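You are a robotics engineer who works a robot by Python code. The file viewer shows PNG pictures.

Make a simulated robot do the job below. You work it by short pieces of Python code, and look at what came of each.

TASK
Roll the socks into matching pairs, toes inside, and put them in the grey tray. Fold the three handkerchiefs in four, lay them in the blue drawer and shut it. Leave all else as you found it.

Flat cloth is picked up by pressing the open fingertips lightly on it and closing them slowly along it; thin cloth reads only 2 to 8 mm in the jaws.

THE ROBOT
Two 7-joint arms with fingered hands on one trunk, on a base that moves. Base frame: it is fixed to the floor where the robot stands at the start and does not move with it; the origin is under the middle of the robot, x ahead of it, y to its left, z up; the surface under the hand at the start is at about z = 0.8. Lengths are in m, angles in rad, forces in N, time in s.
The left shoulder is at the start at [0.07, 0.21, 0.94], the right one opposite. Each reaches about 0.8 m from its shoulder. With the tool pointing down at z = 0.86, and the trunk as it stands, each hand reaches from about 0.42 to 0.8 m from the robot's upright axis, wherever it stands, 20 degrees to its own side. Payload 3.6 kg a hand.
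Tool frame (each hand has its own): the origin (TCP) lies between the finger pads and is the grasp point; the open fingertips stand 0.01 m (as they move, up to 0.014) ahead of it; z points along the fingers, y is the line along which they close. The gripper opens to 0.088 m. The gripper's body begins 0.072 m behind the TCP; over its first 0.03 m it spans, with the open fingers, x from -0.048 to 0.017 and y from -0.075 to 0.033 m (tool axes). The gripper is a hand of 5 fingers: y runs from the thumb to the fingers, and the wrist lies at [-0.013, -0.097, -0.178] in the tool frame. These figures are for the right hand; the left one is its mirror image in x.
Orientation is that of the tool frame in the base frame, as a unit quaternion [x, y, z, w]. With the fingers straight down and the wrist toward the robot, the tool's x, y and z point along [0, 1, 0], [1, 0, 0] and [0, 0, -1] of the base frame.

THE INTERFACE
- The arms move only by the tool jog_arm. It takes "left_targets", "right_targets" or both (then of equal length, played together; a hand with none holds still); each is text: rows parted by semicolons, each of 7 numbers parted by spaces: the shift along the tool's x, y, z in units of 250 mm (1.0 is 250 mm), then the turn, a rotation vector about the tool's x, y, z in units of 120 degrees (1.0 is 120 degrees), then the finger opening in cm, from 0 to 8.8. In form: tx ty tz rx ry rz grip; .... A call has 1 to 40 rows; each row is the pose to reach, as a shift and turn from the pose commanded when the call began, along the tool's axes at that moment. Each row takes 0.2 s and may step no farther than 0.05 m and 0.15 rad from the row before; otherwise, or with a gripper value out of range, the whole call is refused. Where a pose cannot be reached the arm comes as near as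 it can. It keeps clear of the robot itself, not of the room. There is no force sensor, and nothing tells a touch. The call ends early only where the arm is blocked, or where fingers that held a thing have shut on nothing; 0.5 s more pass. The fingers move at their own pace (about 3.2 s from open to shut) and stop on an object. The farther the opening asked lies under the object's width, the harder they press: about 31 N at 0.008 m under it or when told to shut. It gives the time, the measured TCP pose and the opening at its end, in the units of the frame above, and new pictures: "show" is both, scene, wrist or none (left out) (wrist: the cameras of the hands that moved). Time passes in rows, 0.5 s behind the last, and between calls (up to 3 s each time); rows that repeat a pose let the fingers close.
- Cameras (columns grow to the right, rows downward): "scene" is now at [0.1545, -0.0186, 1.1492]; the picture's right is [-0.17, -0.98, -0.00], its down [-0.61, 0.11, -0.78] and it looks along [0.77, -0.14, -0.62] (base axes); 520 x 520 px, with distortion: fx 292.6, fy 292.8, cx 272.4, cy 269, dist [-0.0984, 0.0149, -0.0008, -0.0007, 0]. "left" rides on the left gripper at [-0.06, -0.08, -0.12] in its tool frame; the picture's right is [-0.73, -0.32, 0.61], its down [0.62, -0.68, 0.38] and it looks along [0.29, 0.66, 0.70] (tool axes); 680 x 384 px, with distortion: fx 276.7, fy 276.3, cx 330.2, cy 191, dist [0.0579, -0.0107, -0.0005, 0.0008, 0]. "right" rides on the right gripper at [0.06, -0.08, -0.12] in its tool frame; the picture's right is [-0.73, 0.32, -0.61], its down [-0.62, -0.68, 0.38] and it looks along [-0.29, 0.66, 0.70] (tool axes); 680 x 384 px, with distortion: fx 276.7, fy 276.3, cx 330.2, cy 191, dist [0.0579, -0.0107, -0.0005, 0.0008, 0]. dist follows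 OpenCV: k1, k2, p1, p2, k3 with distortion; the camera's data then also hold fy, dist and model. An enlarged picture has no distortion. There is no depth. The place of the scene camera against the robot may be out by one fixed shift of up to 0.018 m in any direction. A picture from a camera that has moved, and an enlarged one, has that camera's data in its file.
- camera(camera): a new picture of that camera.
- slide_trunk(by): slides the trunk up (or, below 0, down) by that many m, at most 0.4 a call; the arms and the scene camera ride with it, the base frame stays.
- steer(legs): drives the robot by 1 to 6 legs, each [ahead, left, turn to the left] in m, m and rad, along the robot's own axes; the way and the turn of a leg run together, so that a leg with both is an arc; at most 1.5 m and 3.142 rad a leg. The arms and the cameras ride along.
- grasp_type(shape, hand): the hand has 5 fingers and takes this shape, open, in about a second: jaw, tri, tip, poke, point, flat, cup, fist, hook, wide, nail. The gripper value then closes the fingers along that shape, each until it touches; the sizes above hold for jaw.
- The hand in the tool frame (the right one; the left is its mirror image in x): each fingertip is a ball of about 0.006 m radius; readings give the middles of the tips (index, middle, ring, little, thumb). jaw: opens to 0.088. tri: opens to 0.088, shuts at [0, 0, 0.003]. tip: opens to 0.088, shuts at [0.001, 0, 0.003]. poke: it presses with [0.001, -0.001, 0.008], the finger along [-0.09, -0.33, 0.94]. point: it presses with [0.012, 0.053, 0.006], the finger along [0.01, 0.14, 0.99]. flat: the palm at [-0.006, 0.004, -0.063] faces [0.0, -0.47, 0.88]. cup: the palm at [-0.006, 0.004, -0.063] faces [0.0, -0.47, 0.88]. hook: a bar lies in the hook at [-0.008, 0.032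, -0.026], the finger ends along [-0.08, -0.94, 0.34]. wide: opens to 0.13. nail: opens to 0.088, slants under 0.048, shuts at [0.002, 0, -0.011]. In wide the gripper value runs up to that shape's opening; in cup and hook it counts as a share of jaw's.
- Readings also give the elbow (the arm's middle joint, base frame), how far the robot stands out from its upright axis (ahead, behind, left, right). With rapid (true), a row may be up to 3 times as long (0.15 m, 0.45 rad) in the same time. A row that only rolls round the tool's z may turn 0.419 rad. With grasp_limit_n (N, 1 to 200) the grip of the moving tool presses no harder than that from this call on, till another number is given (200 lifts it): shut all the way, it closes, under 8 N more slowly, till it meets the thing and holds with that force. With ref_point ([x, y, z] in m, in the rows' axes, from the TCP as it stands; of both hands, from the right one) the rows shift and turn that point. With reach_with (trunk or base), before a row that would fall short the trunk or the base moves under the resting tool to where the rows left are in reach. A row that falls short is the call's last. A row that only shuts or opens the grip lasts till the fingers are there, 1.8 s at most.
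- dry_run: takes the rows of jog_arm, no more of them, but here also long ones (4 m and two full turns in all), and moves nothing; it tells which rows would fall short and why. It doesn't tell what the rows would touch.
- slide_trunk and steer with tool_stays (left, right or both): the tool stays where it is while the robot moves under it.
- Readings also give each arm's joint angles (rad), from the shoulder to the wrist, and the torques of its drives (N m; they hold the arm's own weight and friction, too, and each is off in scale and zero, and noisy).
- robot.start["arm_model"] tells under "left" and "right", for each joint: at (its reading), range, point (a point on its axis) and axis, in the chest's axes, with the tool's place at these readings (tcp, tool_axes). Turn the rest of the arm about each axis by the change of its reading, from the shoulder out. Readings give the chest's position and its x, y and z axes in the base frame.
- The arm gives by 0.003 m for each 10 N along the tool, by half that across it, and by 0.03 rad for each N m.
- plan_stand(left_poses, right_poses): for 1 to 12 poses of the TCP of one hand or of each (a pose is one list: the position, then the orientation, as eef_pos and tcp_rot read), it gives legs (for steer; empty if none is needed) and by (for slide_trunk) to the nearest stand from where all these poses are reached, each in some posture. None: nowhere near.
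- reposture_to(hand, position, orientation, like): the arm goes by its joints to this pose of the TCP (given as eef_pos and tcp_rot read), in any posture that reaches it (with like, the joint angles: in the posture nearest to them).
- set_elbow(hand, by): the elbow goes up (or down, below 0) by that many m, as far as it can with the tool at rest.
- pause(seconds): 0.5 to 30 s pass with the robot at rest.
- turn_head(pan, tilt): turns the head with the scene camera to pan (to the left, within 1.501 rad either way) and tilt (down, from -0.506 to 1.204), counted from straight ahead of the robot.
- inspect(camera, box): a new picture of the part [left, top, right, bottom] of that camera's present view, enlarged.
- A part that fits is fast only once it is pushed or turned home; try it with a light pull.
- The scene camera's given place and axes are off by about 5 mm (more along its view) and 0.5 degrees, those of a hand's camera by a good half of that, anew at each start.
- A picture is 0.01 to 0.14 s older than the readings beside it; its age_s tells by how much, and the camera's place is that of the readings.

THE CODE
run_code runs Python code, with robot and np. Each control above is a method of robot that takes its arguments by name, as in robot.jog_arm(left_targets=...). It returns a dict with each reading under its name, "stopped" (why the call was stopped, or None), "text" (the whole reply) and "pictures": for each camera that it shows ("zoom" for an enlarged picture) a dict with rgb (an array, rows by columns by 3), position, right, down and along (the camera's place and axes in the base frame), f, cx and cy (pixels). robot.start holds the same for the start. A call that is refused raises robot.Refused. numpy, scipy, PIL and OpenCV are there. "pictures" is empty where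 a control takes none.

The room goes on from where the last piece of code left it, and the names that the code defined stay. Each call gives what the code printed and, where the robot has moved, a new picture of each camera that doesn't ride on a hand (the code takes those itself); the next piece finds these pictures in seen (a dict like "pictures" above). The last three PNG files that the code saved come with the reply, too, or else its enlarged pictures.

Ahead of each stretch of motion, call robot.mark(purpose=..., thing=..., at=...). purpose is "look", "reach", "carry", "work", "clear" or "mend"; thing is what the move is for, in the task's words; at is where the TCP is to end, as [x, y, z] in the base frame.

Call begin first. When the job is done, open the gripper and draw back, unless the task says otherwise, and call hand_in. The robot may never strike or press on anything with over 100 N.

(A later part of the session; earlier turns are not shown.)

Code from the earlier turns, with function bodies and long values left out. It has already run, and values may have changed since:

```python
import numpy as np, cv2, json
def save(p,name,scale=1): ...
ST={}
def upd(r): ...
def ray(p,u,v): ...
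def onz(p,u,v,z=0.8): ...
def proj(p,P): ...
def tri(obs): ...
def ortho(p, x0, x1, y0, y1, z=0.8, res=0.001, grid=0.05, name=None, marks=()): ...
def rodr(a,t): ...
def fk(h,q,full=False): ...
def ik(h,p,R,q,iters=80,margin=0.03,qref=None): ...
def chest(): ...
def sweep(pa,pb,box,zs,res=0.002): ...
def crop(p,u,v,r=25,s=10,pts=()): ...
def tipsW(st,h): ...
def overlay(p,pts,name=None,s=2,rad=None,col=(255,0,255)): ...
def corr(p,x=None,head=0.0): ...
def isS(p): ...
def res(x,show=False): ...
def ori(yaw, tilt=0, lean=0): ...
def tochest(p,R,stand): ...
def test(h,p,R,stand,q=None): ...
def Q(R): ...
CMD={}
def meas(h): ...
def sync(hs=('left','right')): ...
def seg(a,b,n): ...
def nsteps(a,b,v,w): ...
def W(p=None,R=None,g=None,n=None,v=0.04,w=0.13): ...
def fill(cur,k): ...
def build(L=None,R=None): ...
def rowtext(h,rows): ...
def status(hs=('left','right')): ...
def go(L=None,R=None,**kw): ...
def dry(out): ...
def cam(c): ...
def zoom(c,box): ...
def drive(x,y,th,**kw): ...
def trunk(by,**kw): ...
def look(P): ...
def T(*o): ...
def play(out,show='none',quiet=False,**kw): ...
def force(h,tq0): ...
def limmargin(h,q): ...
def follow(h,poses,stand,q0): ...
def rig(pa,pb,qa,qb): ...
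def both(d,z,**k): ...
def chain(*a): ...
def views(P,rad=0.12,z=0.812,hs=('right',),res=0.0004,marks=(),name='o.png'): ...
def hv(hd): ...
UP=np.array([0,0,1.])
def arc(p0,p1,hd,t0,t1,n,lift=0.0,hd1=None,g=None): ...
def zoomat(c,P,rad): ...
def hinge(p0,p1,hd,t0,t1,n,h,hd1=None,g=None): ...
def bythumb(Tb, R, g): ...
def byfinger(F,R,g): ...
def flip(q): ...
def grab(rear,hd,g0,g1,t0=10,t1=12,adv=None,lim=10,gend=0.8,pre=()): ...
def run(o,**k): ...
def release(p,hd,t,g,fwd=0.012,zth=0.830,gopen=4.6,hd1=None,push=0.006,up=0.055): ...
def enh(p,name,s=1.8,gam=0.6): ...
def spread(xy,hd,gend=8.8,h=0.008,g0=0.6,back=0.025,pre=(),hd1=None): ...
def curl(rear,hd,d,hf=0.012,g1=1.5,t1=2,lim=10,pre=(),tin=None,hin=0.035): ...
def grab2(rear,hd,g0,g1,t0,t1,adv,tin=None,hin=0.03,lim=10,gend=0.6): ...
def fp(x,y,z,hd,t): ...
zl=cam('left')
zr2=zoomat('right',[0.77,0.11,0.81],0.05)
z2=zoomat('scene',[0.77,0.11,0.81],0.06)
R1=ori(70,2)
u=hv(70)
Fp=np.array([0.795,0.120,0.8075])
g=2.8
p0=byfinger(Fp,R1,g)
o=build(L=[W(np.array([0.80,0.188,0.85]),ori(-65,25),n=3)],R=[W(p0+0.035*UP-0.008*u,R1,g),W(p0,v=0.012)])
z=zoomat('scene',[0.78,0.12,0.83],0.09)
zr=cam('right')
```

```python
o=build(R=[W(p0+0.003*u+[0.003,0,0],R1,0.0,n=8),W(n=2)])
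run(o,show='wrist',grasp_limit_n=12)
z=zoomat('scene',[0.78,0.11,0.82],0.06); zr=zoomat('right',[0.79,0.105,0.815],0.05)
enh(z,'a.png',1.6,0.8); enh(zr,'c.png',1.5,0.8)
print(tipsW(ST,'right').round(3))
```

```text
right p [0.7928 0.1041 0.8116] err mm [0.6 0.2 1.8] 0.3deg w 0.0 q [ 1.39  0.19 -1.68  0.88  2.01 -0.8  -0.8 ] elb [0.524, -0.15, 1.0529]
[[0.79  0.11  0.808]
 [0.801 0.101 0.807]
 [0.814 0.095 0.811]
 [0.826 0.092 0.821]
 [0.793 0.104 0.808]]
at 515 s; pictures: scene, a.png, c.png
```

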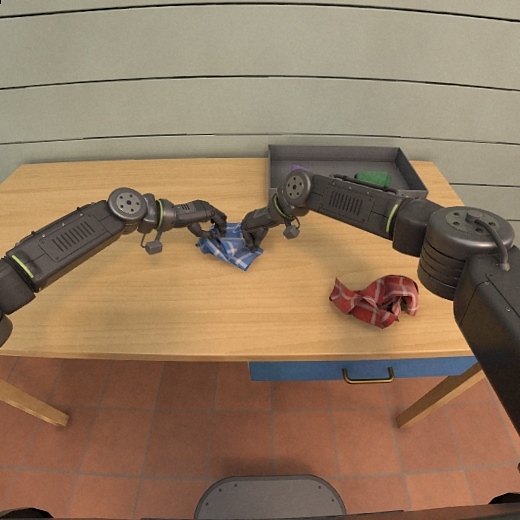

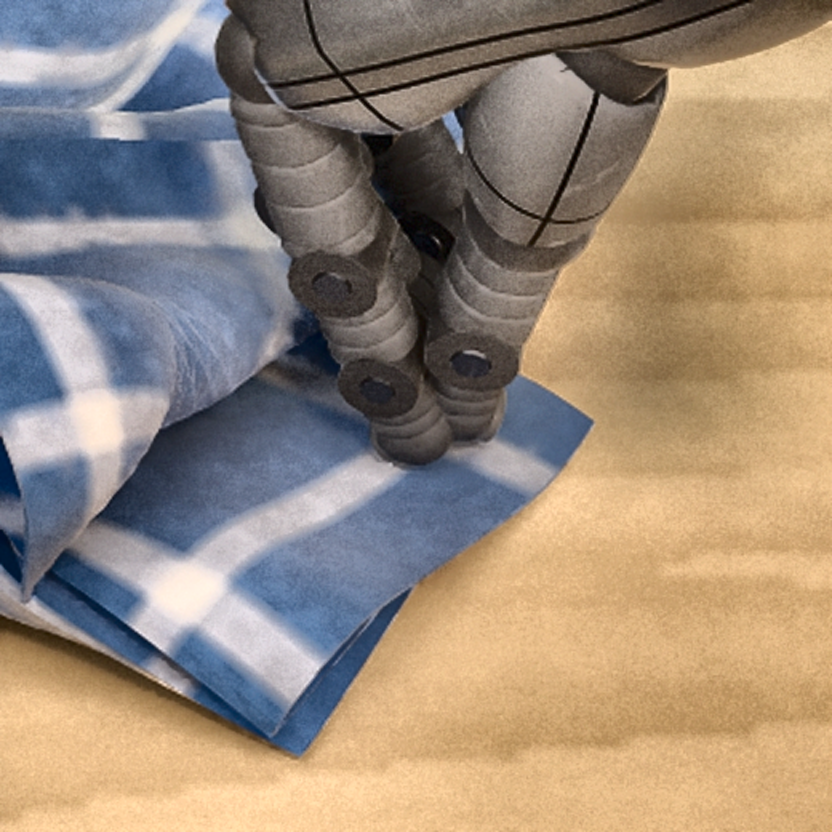

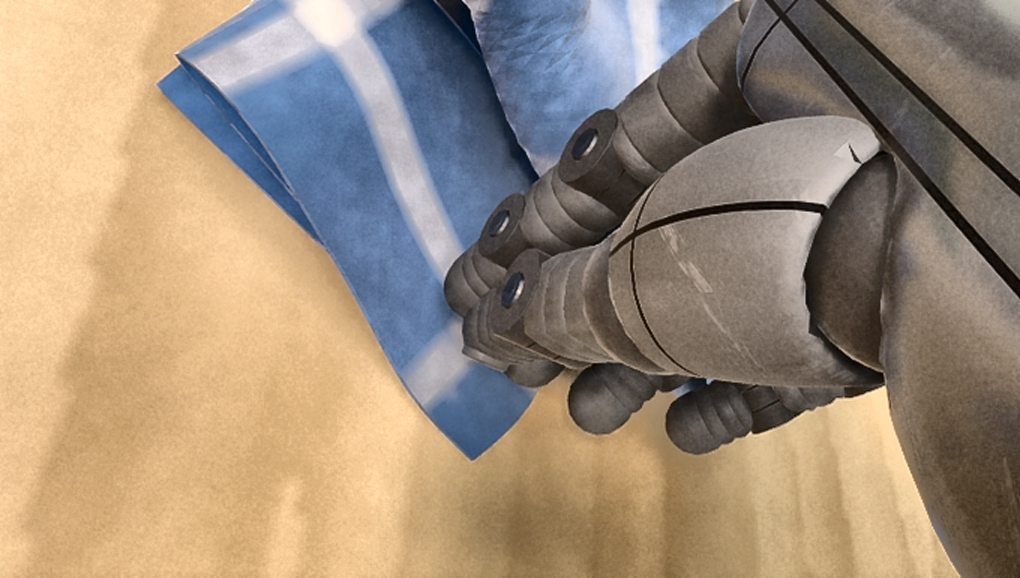

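```python
robot.mark(purpose='mend',thing='blue handkerchief',at=[0.80,0.255,0.895])
pr=CMD['right'][0].copy(); pr[2]=0.8085
play(build(R=[W(pr,n=1)]))
o=build(L=[W(np.array([0.80,0.21,0.865]),ori(-72,32),v=0.012),W(np.array([0.80,0.235,0.882]),ori(-78,38),v=0.008)])
run(o,show='wrist',grasp_limit_n=3)
status()
z=zoomat('scene',[0.78,0.17,0.84],0.14); zr=cam('right'); zl=cam('left')
enh(z,'a.png',1.8,0.8); enh(zl,'b.png',1.5,0.8); enh(zr,'c.png',1.5,0.8)
```

```text
right p [0.7924 0.1045 0.8113] err mm [0.2 0.6 2.8] 0.3deg w 0.0 q [ 1.39  0.19 -1.68  0.88  2.01 -0.8  -0.81] elb [0.524, -0.15, 1.0529]
left p [0.7993 0.2356 0.8835] err mm [-0.7  0.6  1.5] 0.4deg w 0.0074 q [ 1.04  0.65 -1.    0.97  2.4  -1.1  -1.5 ] elb [0.482, 0.468, 0.994]
left p [0.7993 0.2356 0.8835] err mm [-0.7  0.6  1.5] 0.4deg w 0.0074 q [ 1.04  0.65 -1.    0.97  2.4  -1.1  -1.5 ] elb [0.482, 0.468, 0.994]
right p [0.7926 0.1046 0.8113] err mm [0.4 0.7 2.8] 0.5deg w 0.0 q [ 1.39  0.19 -1.68  0.87  2.01 -0.8  -0.81] elb [0.524, -0.149, 1.052]
at 518 s; pictures: scene, a.png, b.png, c.png
```

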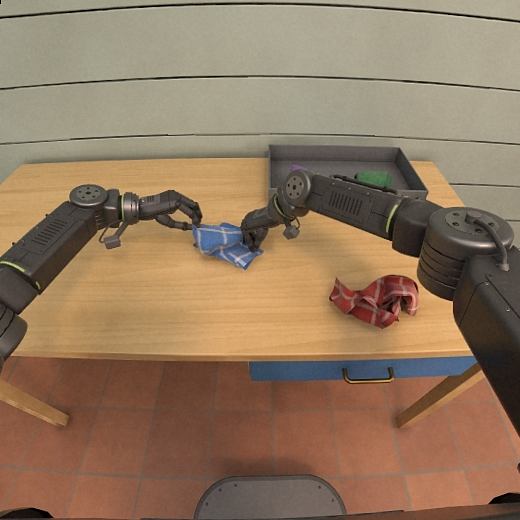

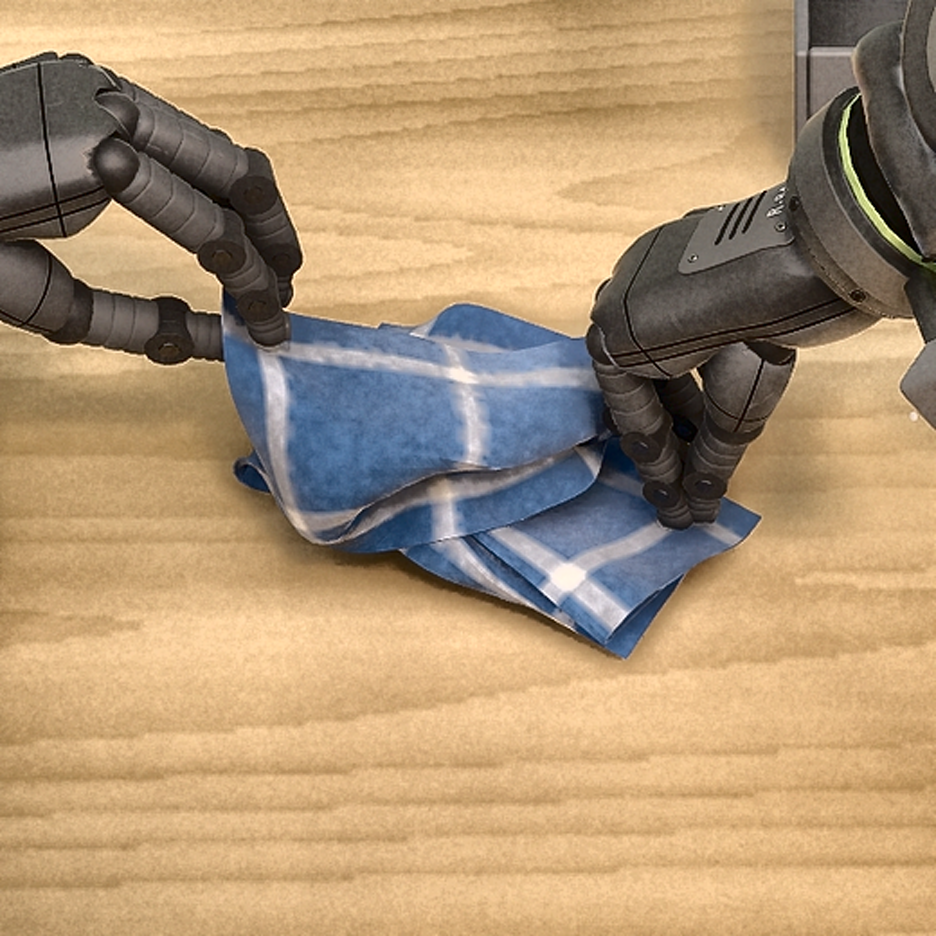

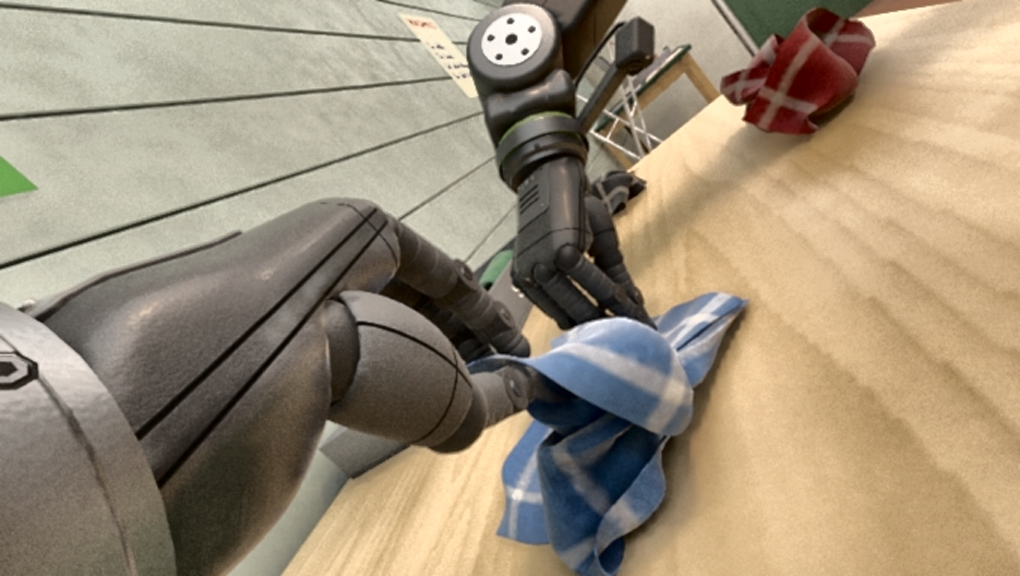

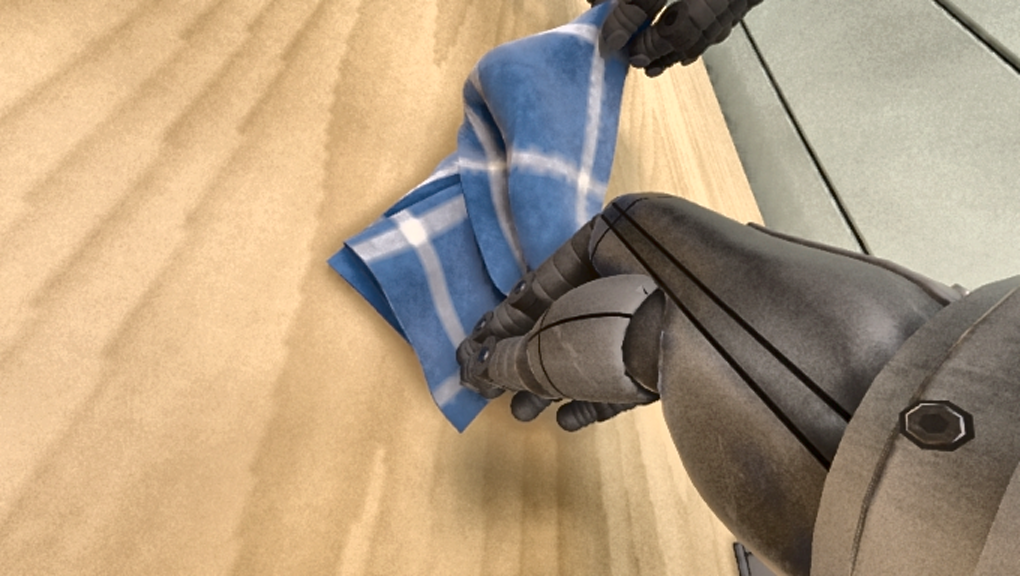

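```python
robot.mark(purpose='work',thing='blue handkerchief',at=[0.80,0.255,0.93])
o=build(L=[W(n=1),W(np.array([0.80,0.255,0.93]),ori(-60,25),v=0.015)])
run(o,show='wrist',grasp_limit_n=12)
z=zoomat('scene',[0.78,0.17,0.85],0.14); zr=cam('right'); zl=cam('left')
enh(z,'a.png',1.8,0.8); enh(zl,'b.png',1.5,0.8); enh(zr,'c.png',1.5,0.8)
```

```text
left p [0.7992 0.2556 0.931 ] err mm [-0.8  0.6  1. ] 0.3deg w 0.0052 q [ 1.25  0.89 -1.25  1.4   2.1  -0.71 -0.87] elb [0.459, 0.524, 1.051]
at 520 s; pictures: scene, a.png, b.png, c.png
```

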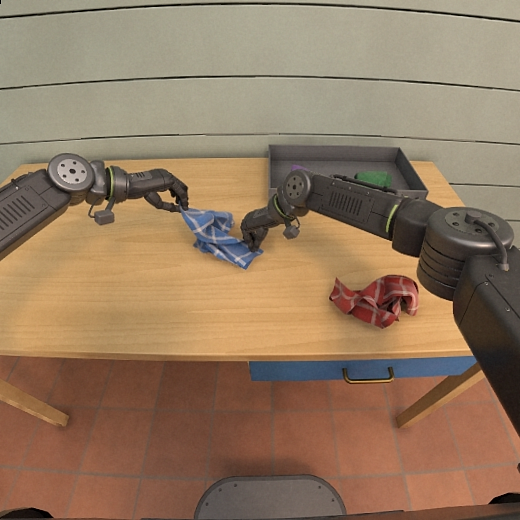

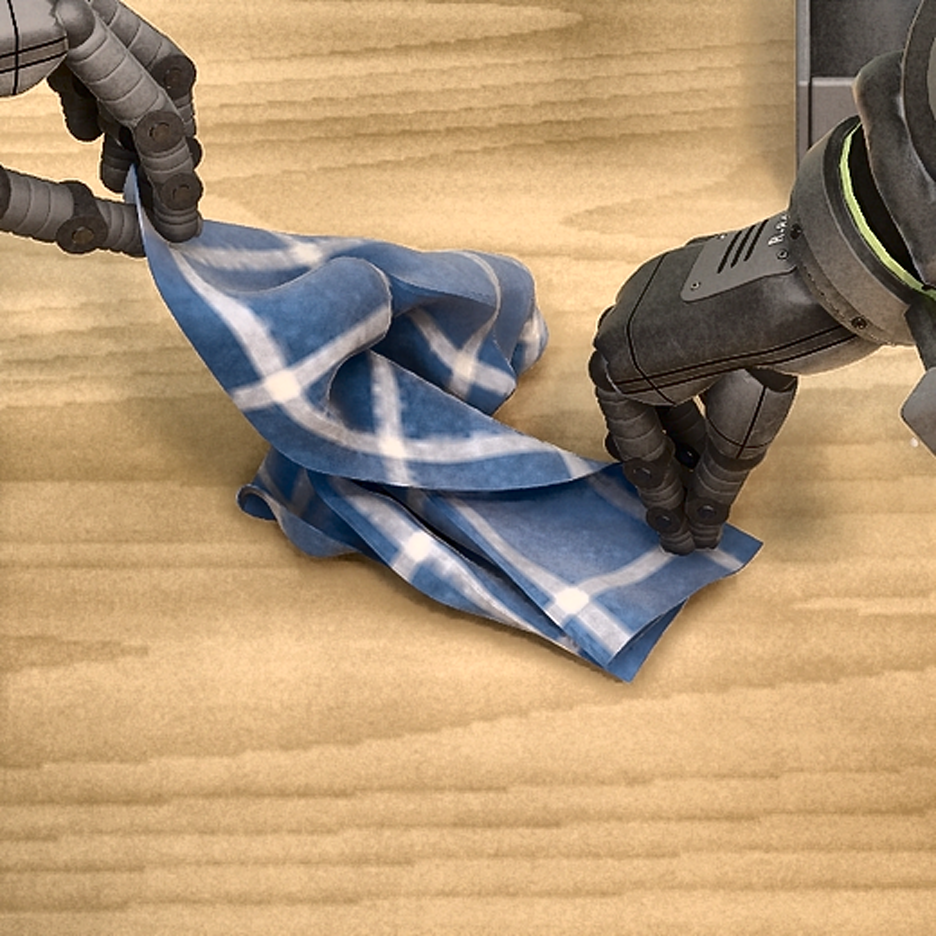

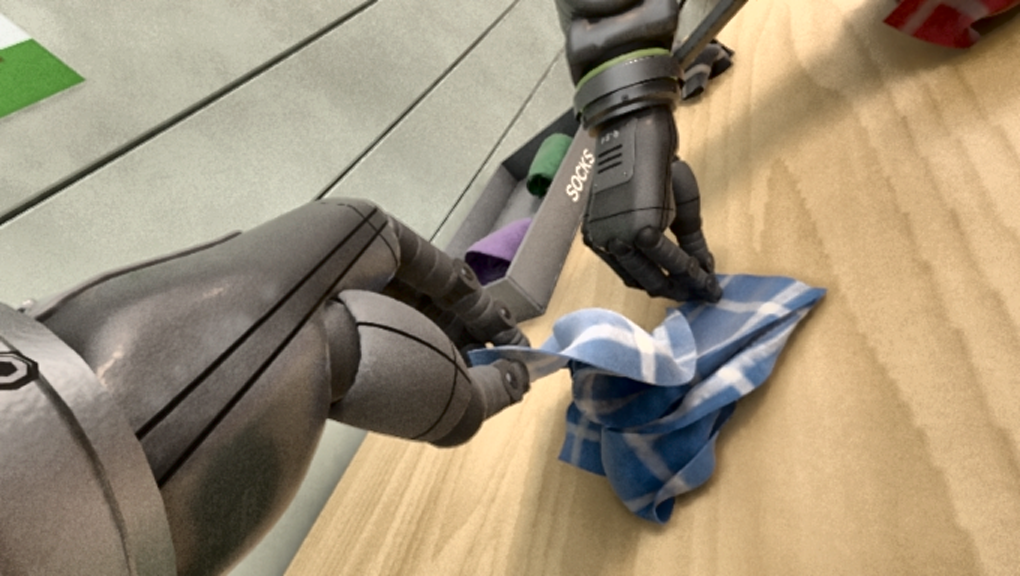

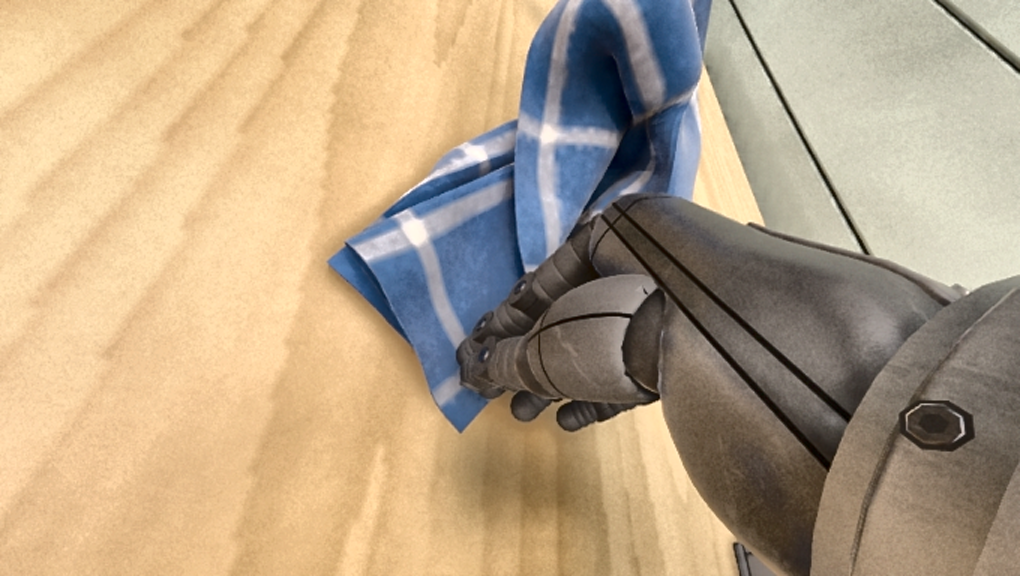

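```python
ps=views(np.array([0.79,0.125,0.81]),0.08,0.806,hs=('right',),res=0.00025,marks=tipsW(ST,'right'))
```

```text
at 522 s; pictures: o.png
```

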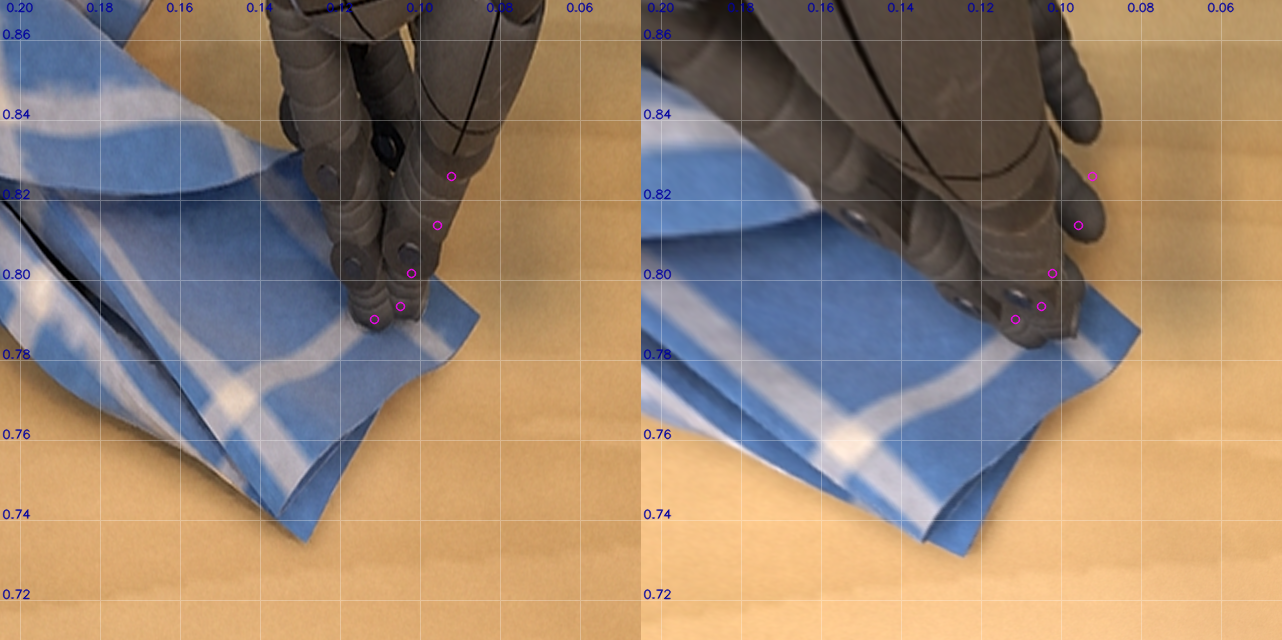

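```python
robot.mark(purpose='mend',thing='blue handkerchief, second corner',at=[0.794,0.117,0.809])
R1=ori(80,2.5); p0=np.array([0.7937,0.1168,0.809])
pr=CMD['right'][0].copy()
o=build(L=[W(np.array([0.80,0.248,0.915]),n=2)],R=[W(n=2),W(pr+0.016*UP,g=0.8,n=2),W(p0+0.014*UP,R1,3.4,n=6),W(p0,v=0.008),W(n=1),W(g=0.0,n=9),W(n=2)])
run(o,show='wrist',grasp_limit_n=12)
z=zoomat('scene',[0.79,0.12,0.82],0.07); zr=zoomat('right',[0.79,0.117,0.815],0.05)
enh(z,'a.png',1.6,0.8); enh(zr,'c.png',1.5,0.8)
print(tipsW(ST,'right').round(3))
```

```text
left p [0.7997 0.2486 0.9157] err mm [-0.3  0.6  0.7] 0.3deg w 0.0052 q [ 1.22  0.87 -1.25  1.4   2.09 -0.69 -0.88] elb [0.461, 0.52, 1.043]
right p [0.7951 0.1176 0.8105] err mm [1.4 0.8 1.5] 0.4deg w 0.0048 q [ 1.35  0.06 -1.57  0.63  2.06 -0.98 -1.1 ] elb [0.525, -0.11, 1.043]
[[0.791 0.125 0.809]
 [0.805 0.122 0.808]
 [0.818 0.117 0.811]
 [0.831 0.116 0.82 ]
 [0.795 0.118 0.812]]
at 527 s; pictures: scene, a.png, c.png
```

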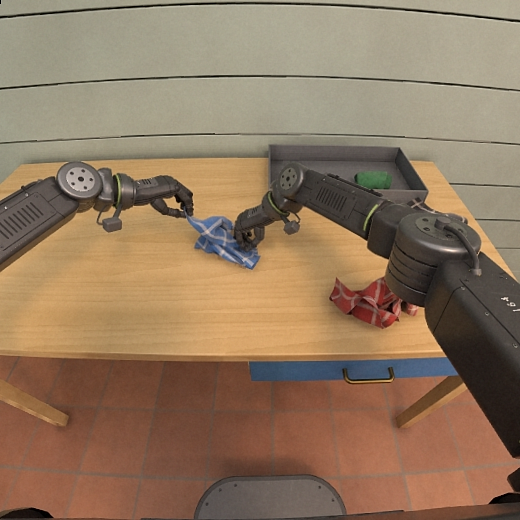

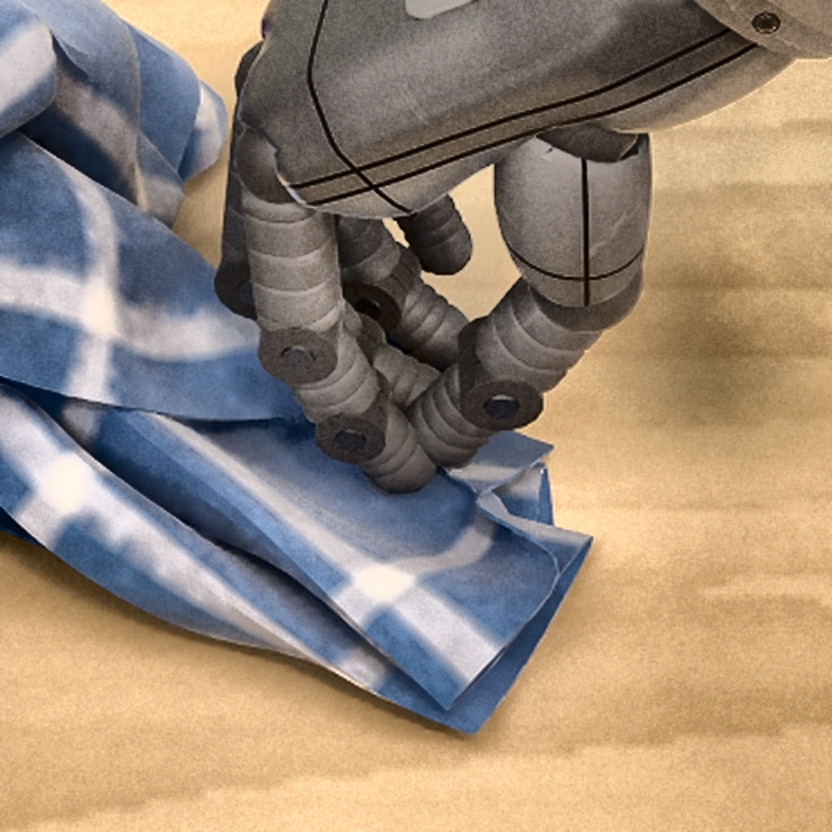

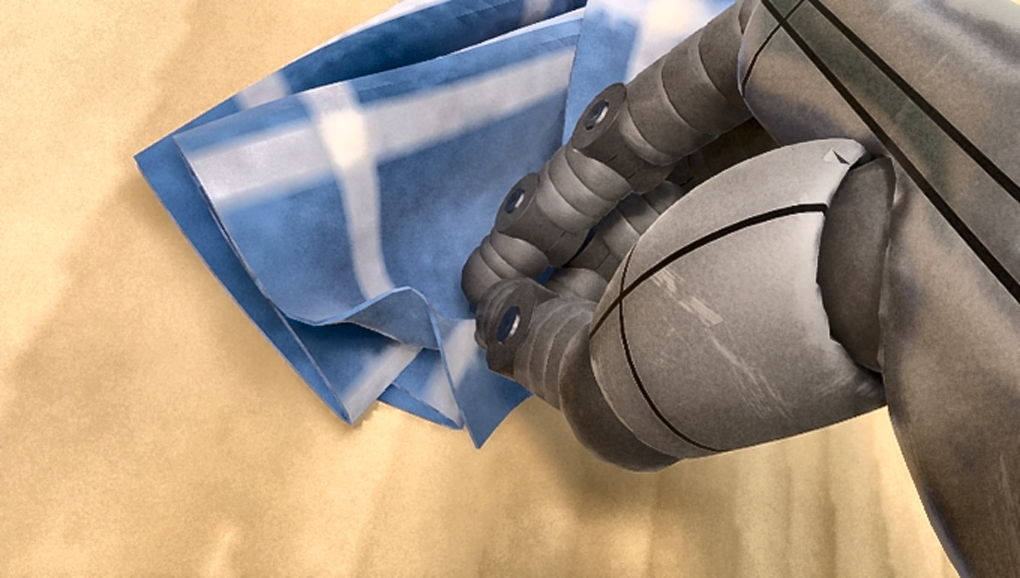

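```python
o=build(R=[W(p0+[0,-0.003,0.025],v=0.008)])
run(o,show='wrist')
z=zoomat('scene',[0.79,0.12,0.82],0.07); zr=zoomat('right',[0.79,0.117,0.825],0.06)
enh(z,'a.png',1.6,0.8); enh(zr,'c.png',1.5,0.8)
print(tipsW(ST,'right').round(3))
```

```text
NOTE: stopped in row 4 (right hand): the held thing left the tool; the commanded pose is now the measured one ['stopped in row 4 (right hand): the held thing left the tool; the commanded pose is now the measured one']
right p [0.7949 0.1147 0.8341] err mm [1.2 0.9 0.1] 0.3deg w 0.0 q [ 1.39  0.1  -1.56  0.71  2.05 -1.   -1.04] elb [0.527, -0.1229, 1.055]
Traceback (most recent call last):
  File "code136", line 2, in <module>
    run(o,show='wrist')
    ~~~^^^^^^^^^^^^^^^^
  File "code39", line 4, in run
    return play(o,**k)
  File "code15", line 11, in play
    if r['stopped']: status(list(out)); sync(list(out)); raise RuntimeError('stopped')
                                                         ^^^^^^^^^^^^^^^^^^^^^^^^^^^^^
RuntimeError: stopped
at 529 s; pictures: scene
```

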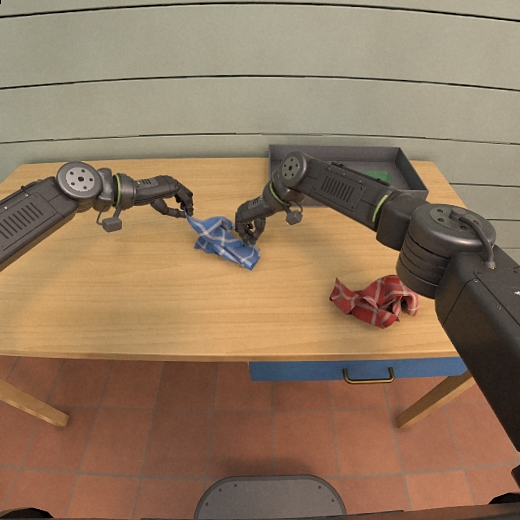

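```python
z=zoomat('scene',[0.79,0.12,0.82],0.07); zr=zoomat('right',[0.785,0.117,0.815],0.06)
enh(z,'a.png',1.6,0.8); enh(zr,'c.png',1.5,0.8)
ps=views(np.array([0.79,0.125,0.81]),0.08,0.808,hs=('right',),res=0.00025)
print(tipsW(ST,'right').round(3)); print(np.round(ST['right_fingertips'],4).tolist()); print(np.round(ST['left_fingertips'],4).tolist())
```

```text
[[0.791 0.121 0.83 ]
 [0.805 0.116 0.831]
 [0.818 0.113 0.834]
 [0.83  0.112 0.845]
 [0.794 0.113 0.832]]
[[0.0048, 0.0055, 0.0043], [-0.0097, 0.0031, 0.0036], [-0.0231, 0.0023, 0.0004], [-0.0354, 0.0041, -0.011], [0.0002, -0.0023, 0.0023]]
[[-0.0054, 0.0092, 0.0027], [0.0086, 0.0087, 0.0028], [0.0229, 0.0036, -0.0001], [0.0359, 0.0058, -0.0095], [0.0004, -0.0023, 0.0005]]
at 529 s; pictures: a.png, c.png, o.png
```

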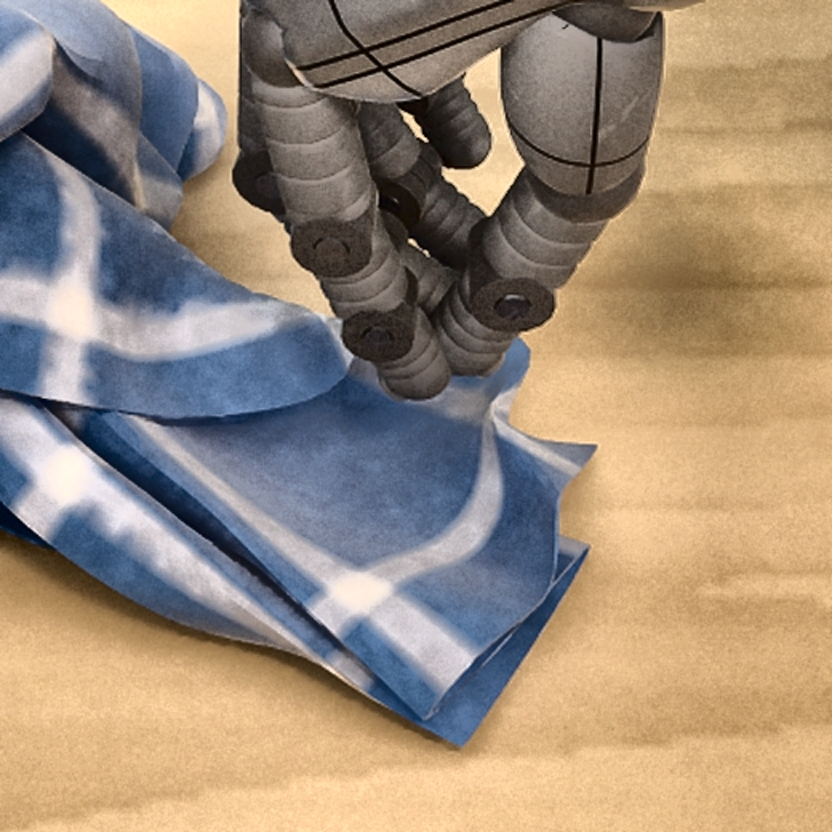

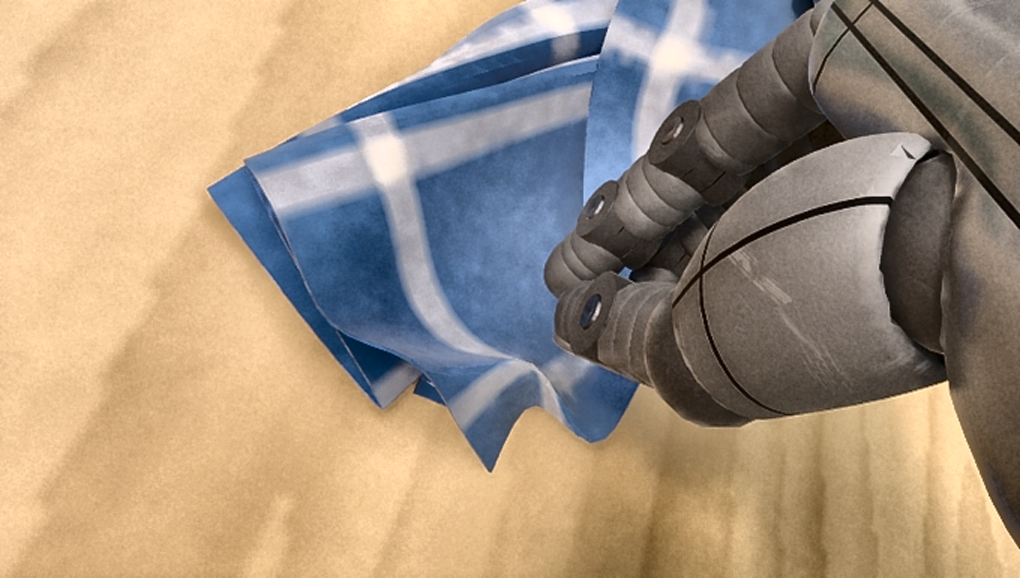

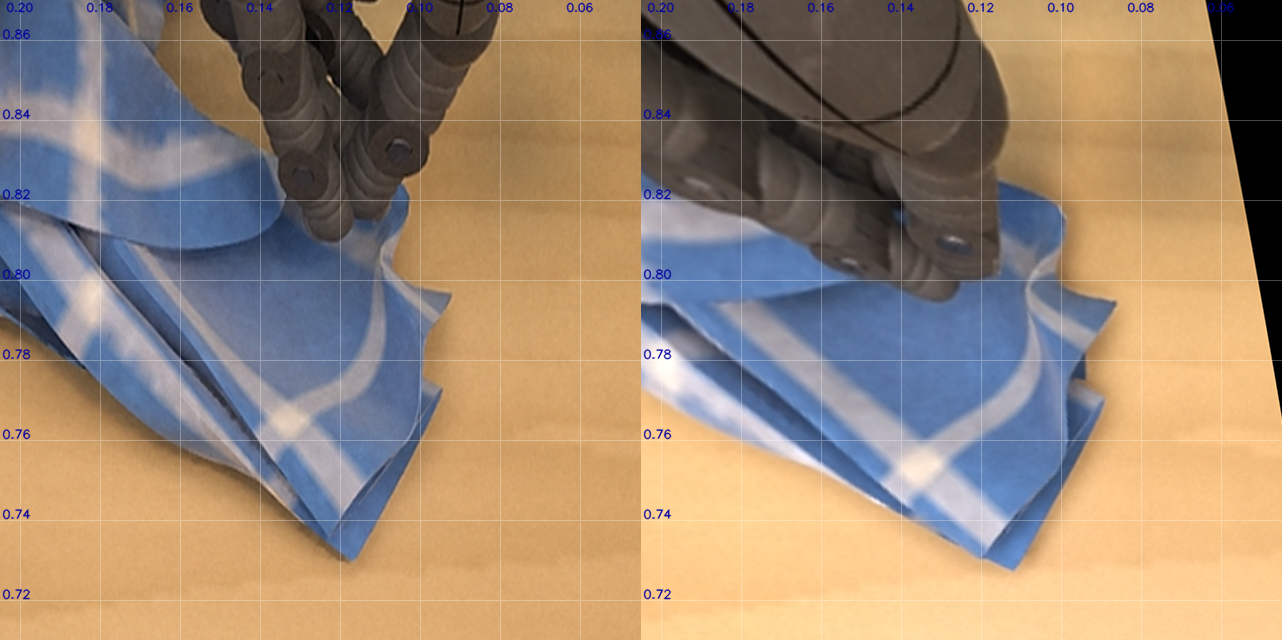

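```python
robot.mark(purpose='work',thing='blue handkerchief',at=[0.75,0.22,1.135])
CMD['right'][2]=0.0
o=build(L=[W(np.array([0.79,0.24,0.97]),ori(-50,22),v=0.025),W(np.array([0.75,0.22,1.135]),ori(-15,25,-10),v=0.025)],
        R=[W(np.array([0.785,0.08,0.875]),ori(65,3),1.5),W(np.array([0.74,0.04,0.93]),ori(10,5,55),5.0)])
run(o,show='wrist')
upd(robot.pause(seconds=1.0))
z=zoomat('scene',[0.75,0.2,0.96],0.2); zr=cam('right')
enh(z,'a.png',1.9,0.8); enh(zr,'c.png',1.5,0.8)
```

```text
left p [0.7486 0.2208 1.1361] err mm [-1.4  0.8  1.1] 0.6deg w 0.0048 q [ 1.81  0.96 -1.4   1.95  1.12 -0.99  0.97] elb [0.447, 0.538, 1.162]
right p [0.7387 0.0386 0.9299] err mm [-1.3 -1.4 -0.1] 0.3deg w 0.0488 q [ 1.48  0.81 -1.74  1.67  2.08 -0.22  0.45] elb [0.447, -0.319, 1.083]
at 534 s; pictures: scene, a.png, c.png
```

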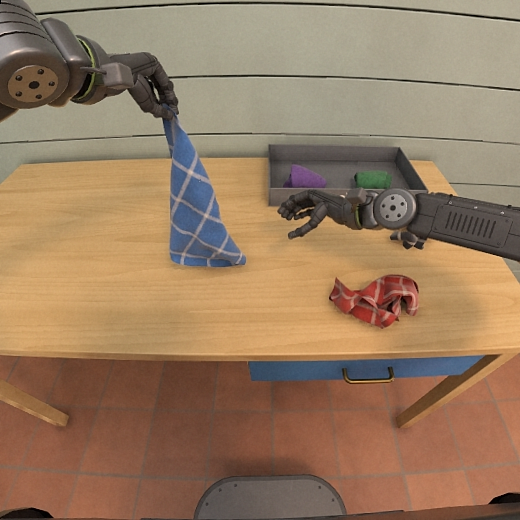

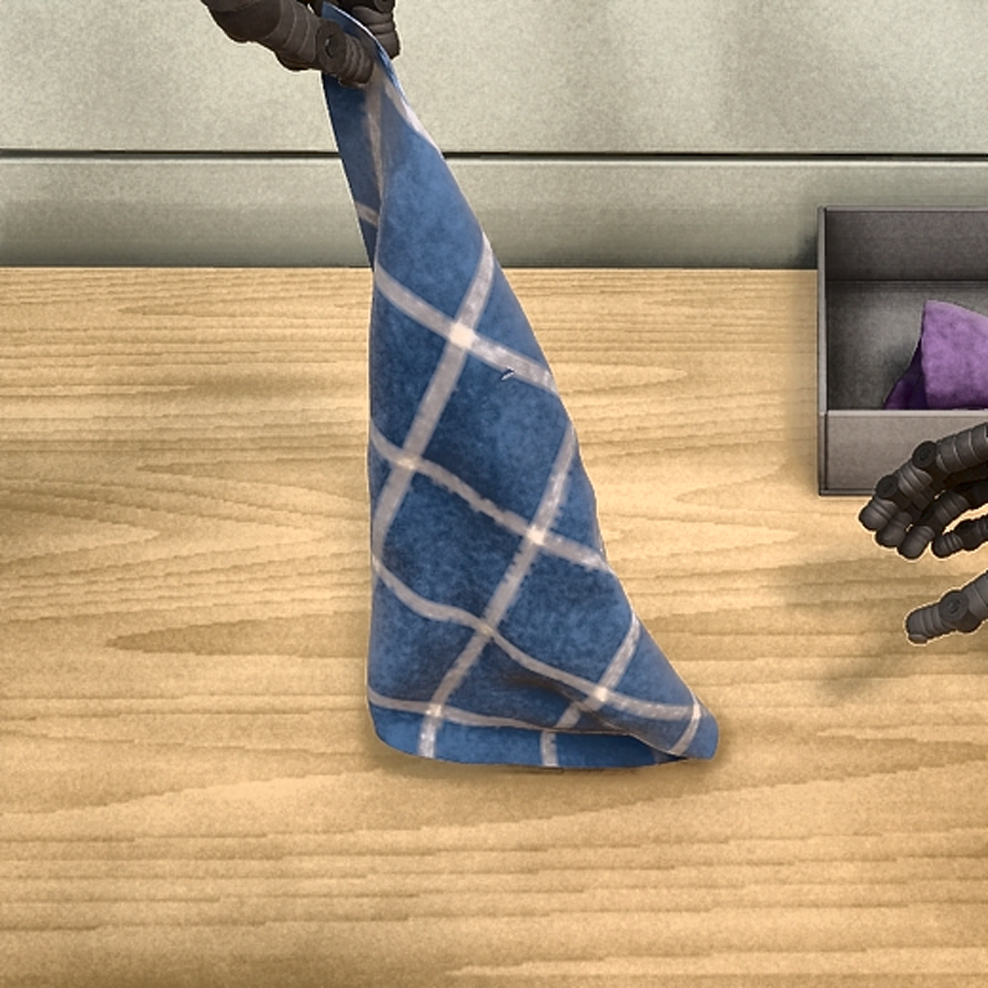

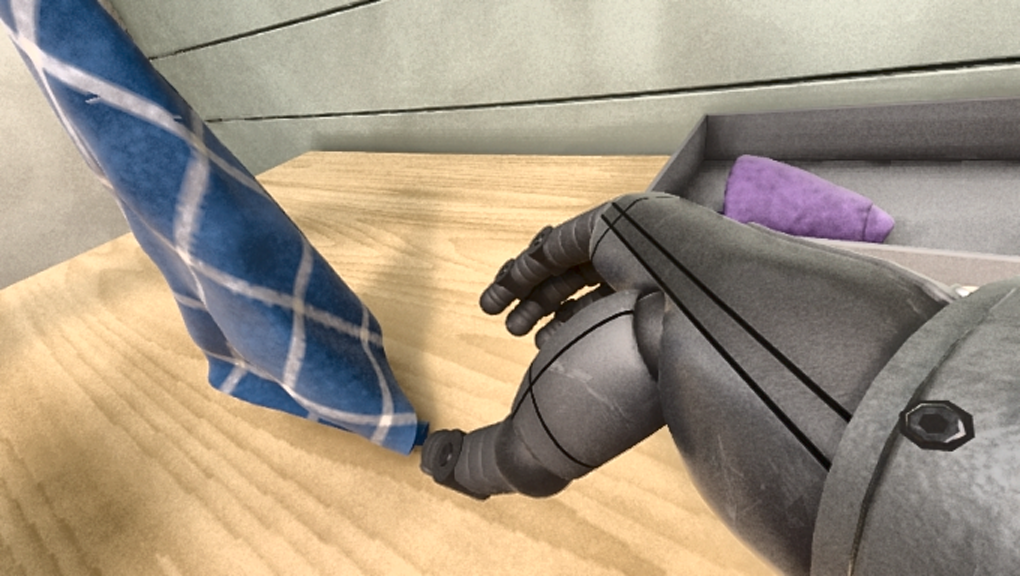

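```python
o=build(L=[W(np.array([0.74,0.22,1.165]),ori(-35,25,-5),v=0.02),W(np.array([0.72,0.215,1.185]),ori(-85,25,0),v=0.02,w=0.11)])
run(o,show='wrist')
upd(robot.pause(seconds=1.5))
z=zoomat('scene',[0.73,0.2,0.98],0.2); zr=cam('right')
enh(z,'a.png',1.9,0.8); enh(zr,'c.png',1.5,0.8)
```

```text
left p [0.7179 0.2165 1.186 ] err mm [-2.1  1.5  1. ] 0.5deg w 0.0048 q [ 1.71  0.76 -1.12  1.29  2.31 -1.34 -0.76] elb [0.488, 0.494, 1.1559]
at 538 s; pictures: scene, a.png, c.png
```

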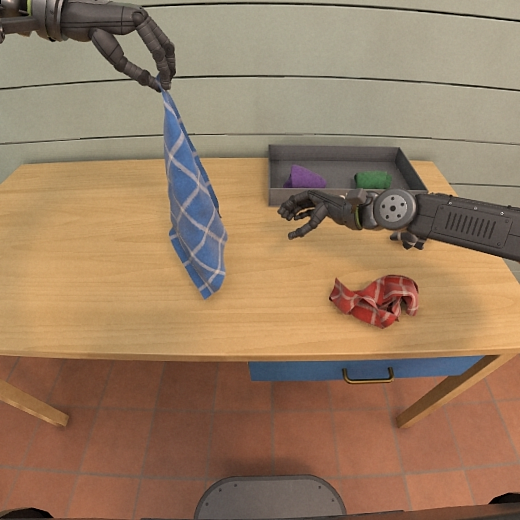

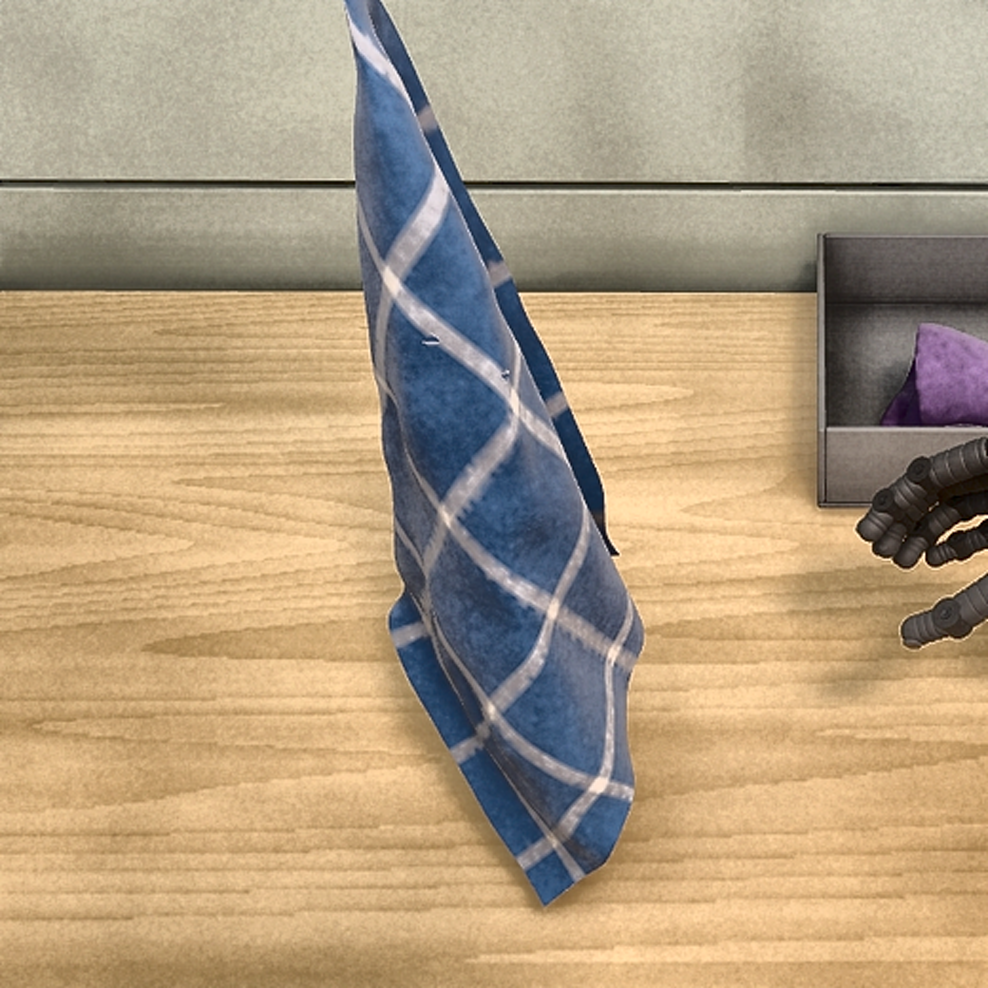

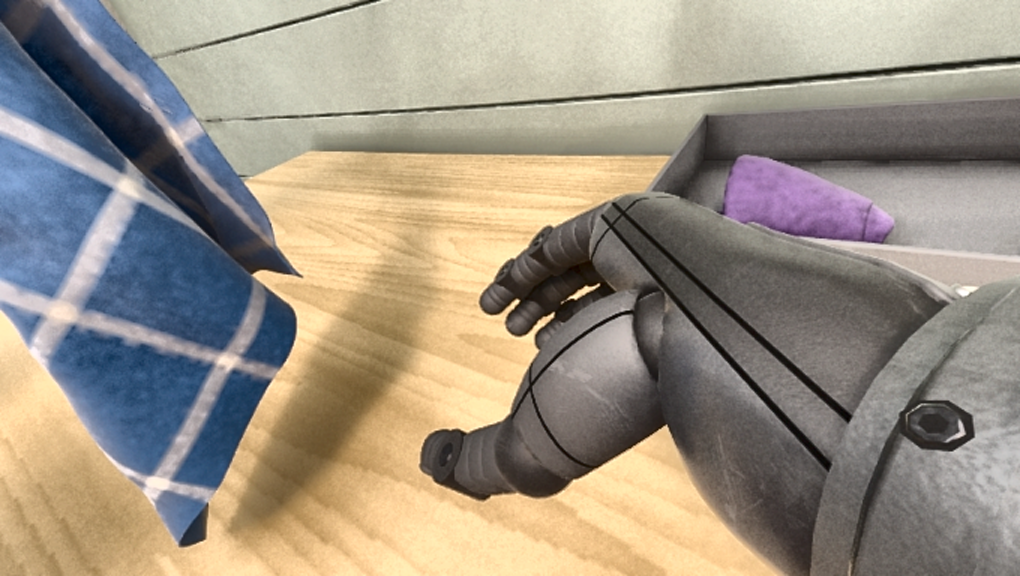

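```python
print('B4'); B4=T((z,619,554,1.9),(zr,303,277,1.5))
print('stripe 25.5 at edge'); T((z,604,518,1.9),(zr,274,243,1.5))
print('stripe 19.5 at edge'); T((z,565,403,1.9),(zr,201,127,1.5))
z2=zoomat('scene',[0.70,0.2,1.07],0.05); zr2=zoomat('right',B4,0.06); z3=zoomat('scene',B4,0.05)
enh(z2,'a.png',1.5,0.8); enh(zr2,'b.png',1.5,0.7); enh(z3,'c.png',1.5,0.7)
```

```text
B4
[0.7568 0.1658 0.9367] [0.8 0.8]
stripe 25.5 at edge
[0.7549 0.1697 0.9587] [0.5 0.5]
stripe 19.5 at edge
[0.7585 0.1782 1.0148] [0.2 0.2]
at 539 s; pictures: a.png, b.png, c.png
```

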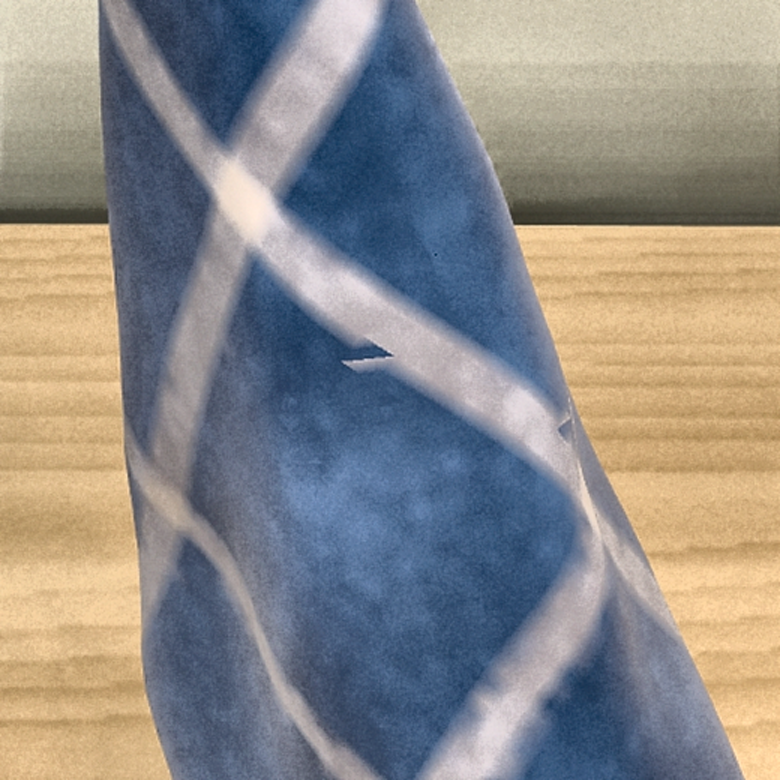

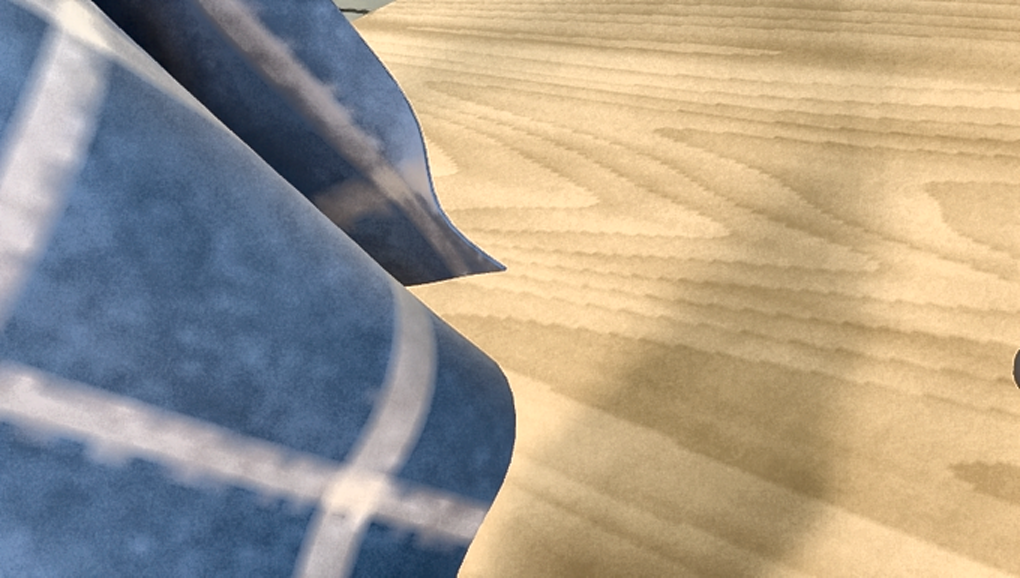

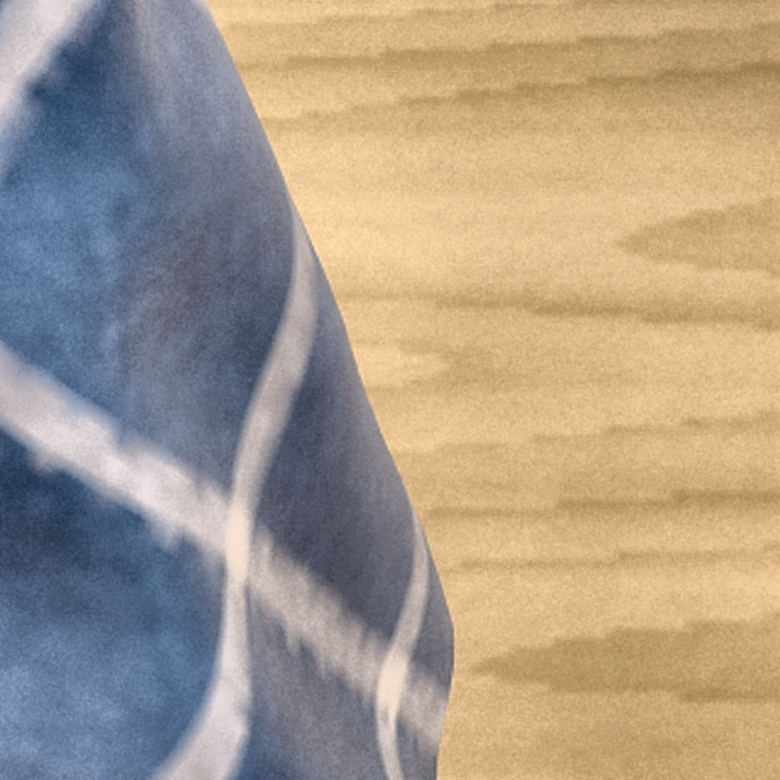

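```python
upd(robot.pause(seconds=3.0))
z=zoomat('scene',[0.73,0.2,0.96],0.12); zr=cam('right')
enh(z,'a.png',1.7,0.8); enh(zr,'c.png',1.5,0.7)
print(ST['t'])
```

```text
541.8
at 542 s; pictures: scene, a.png, c.png
```

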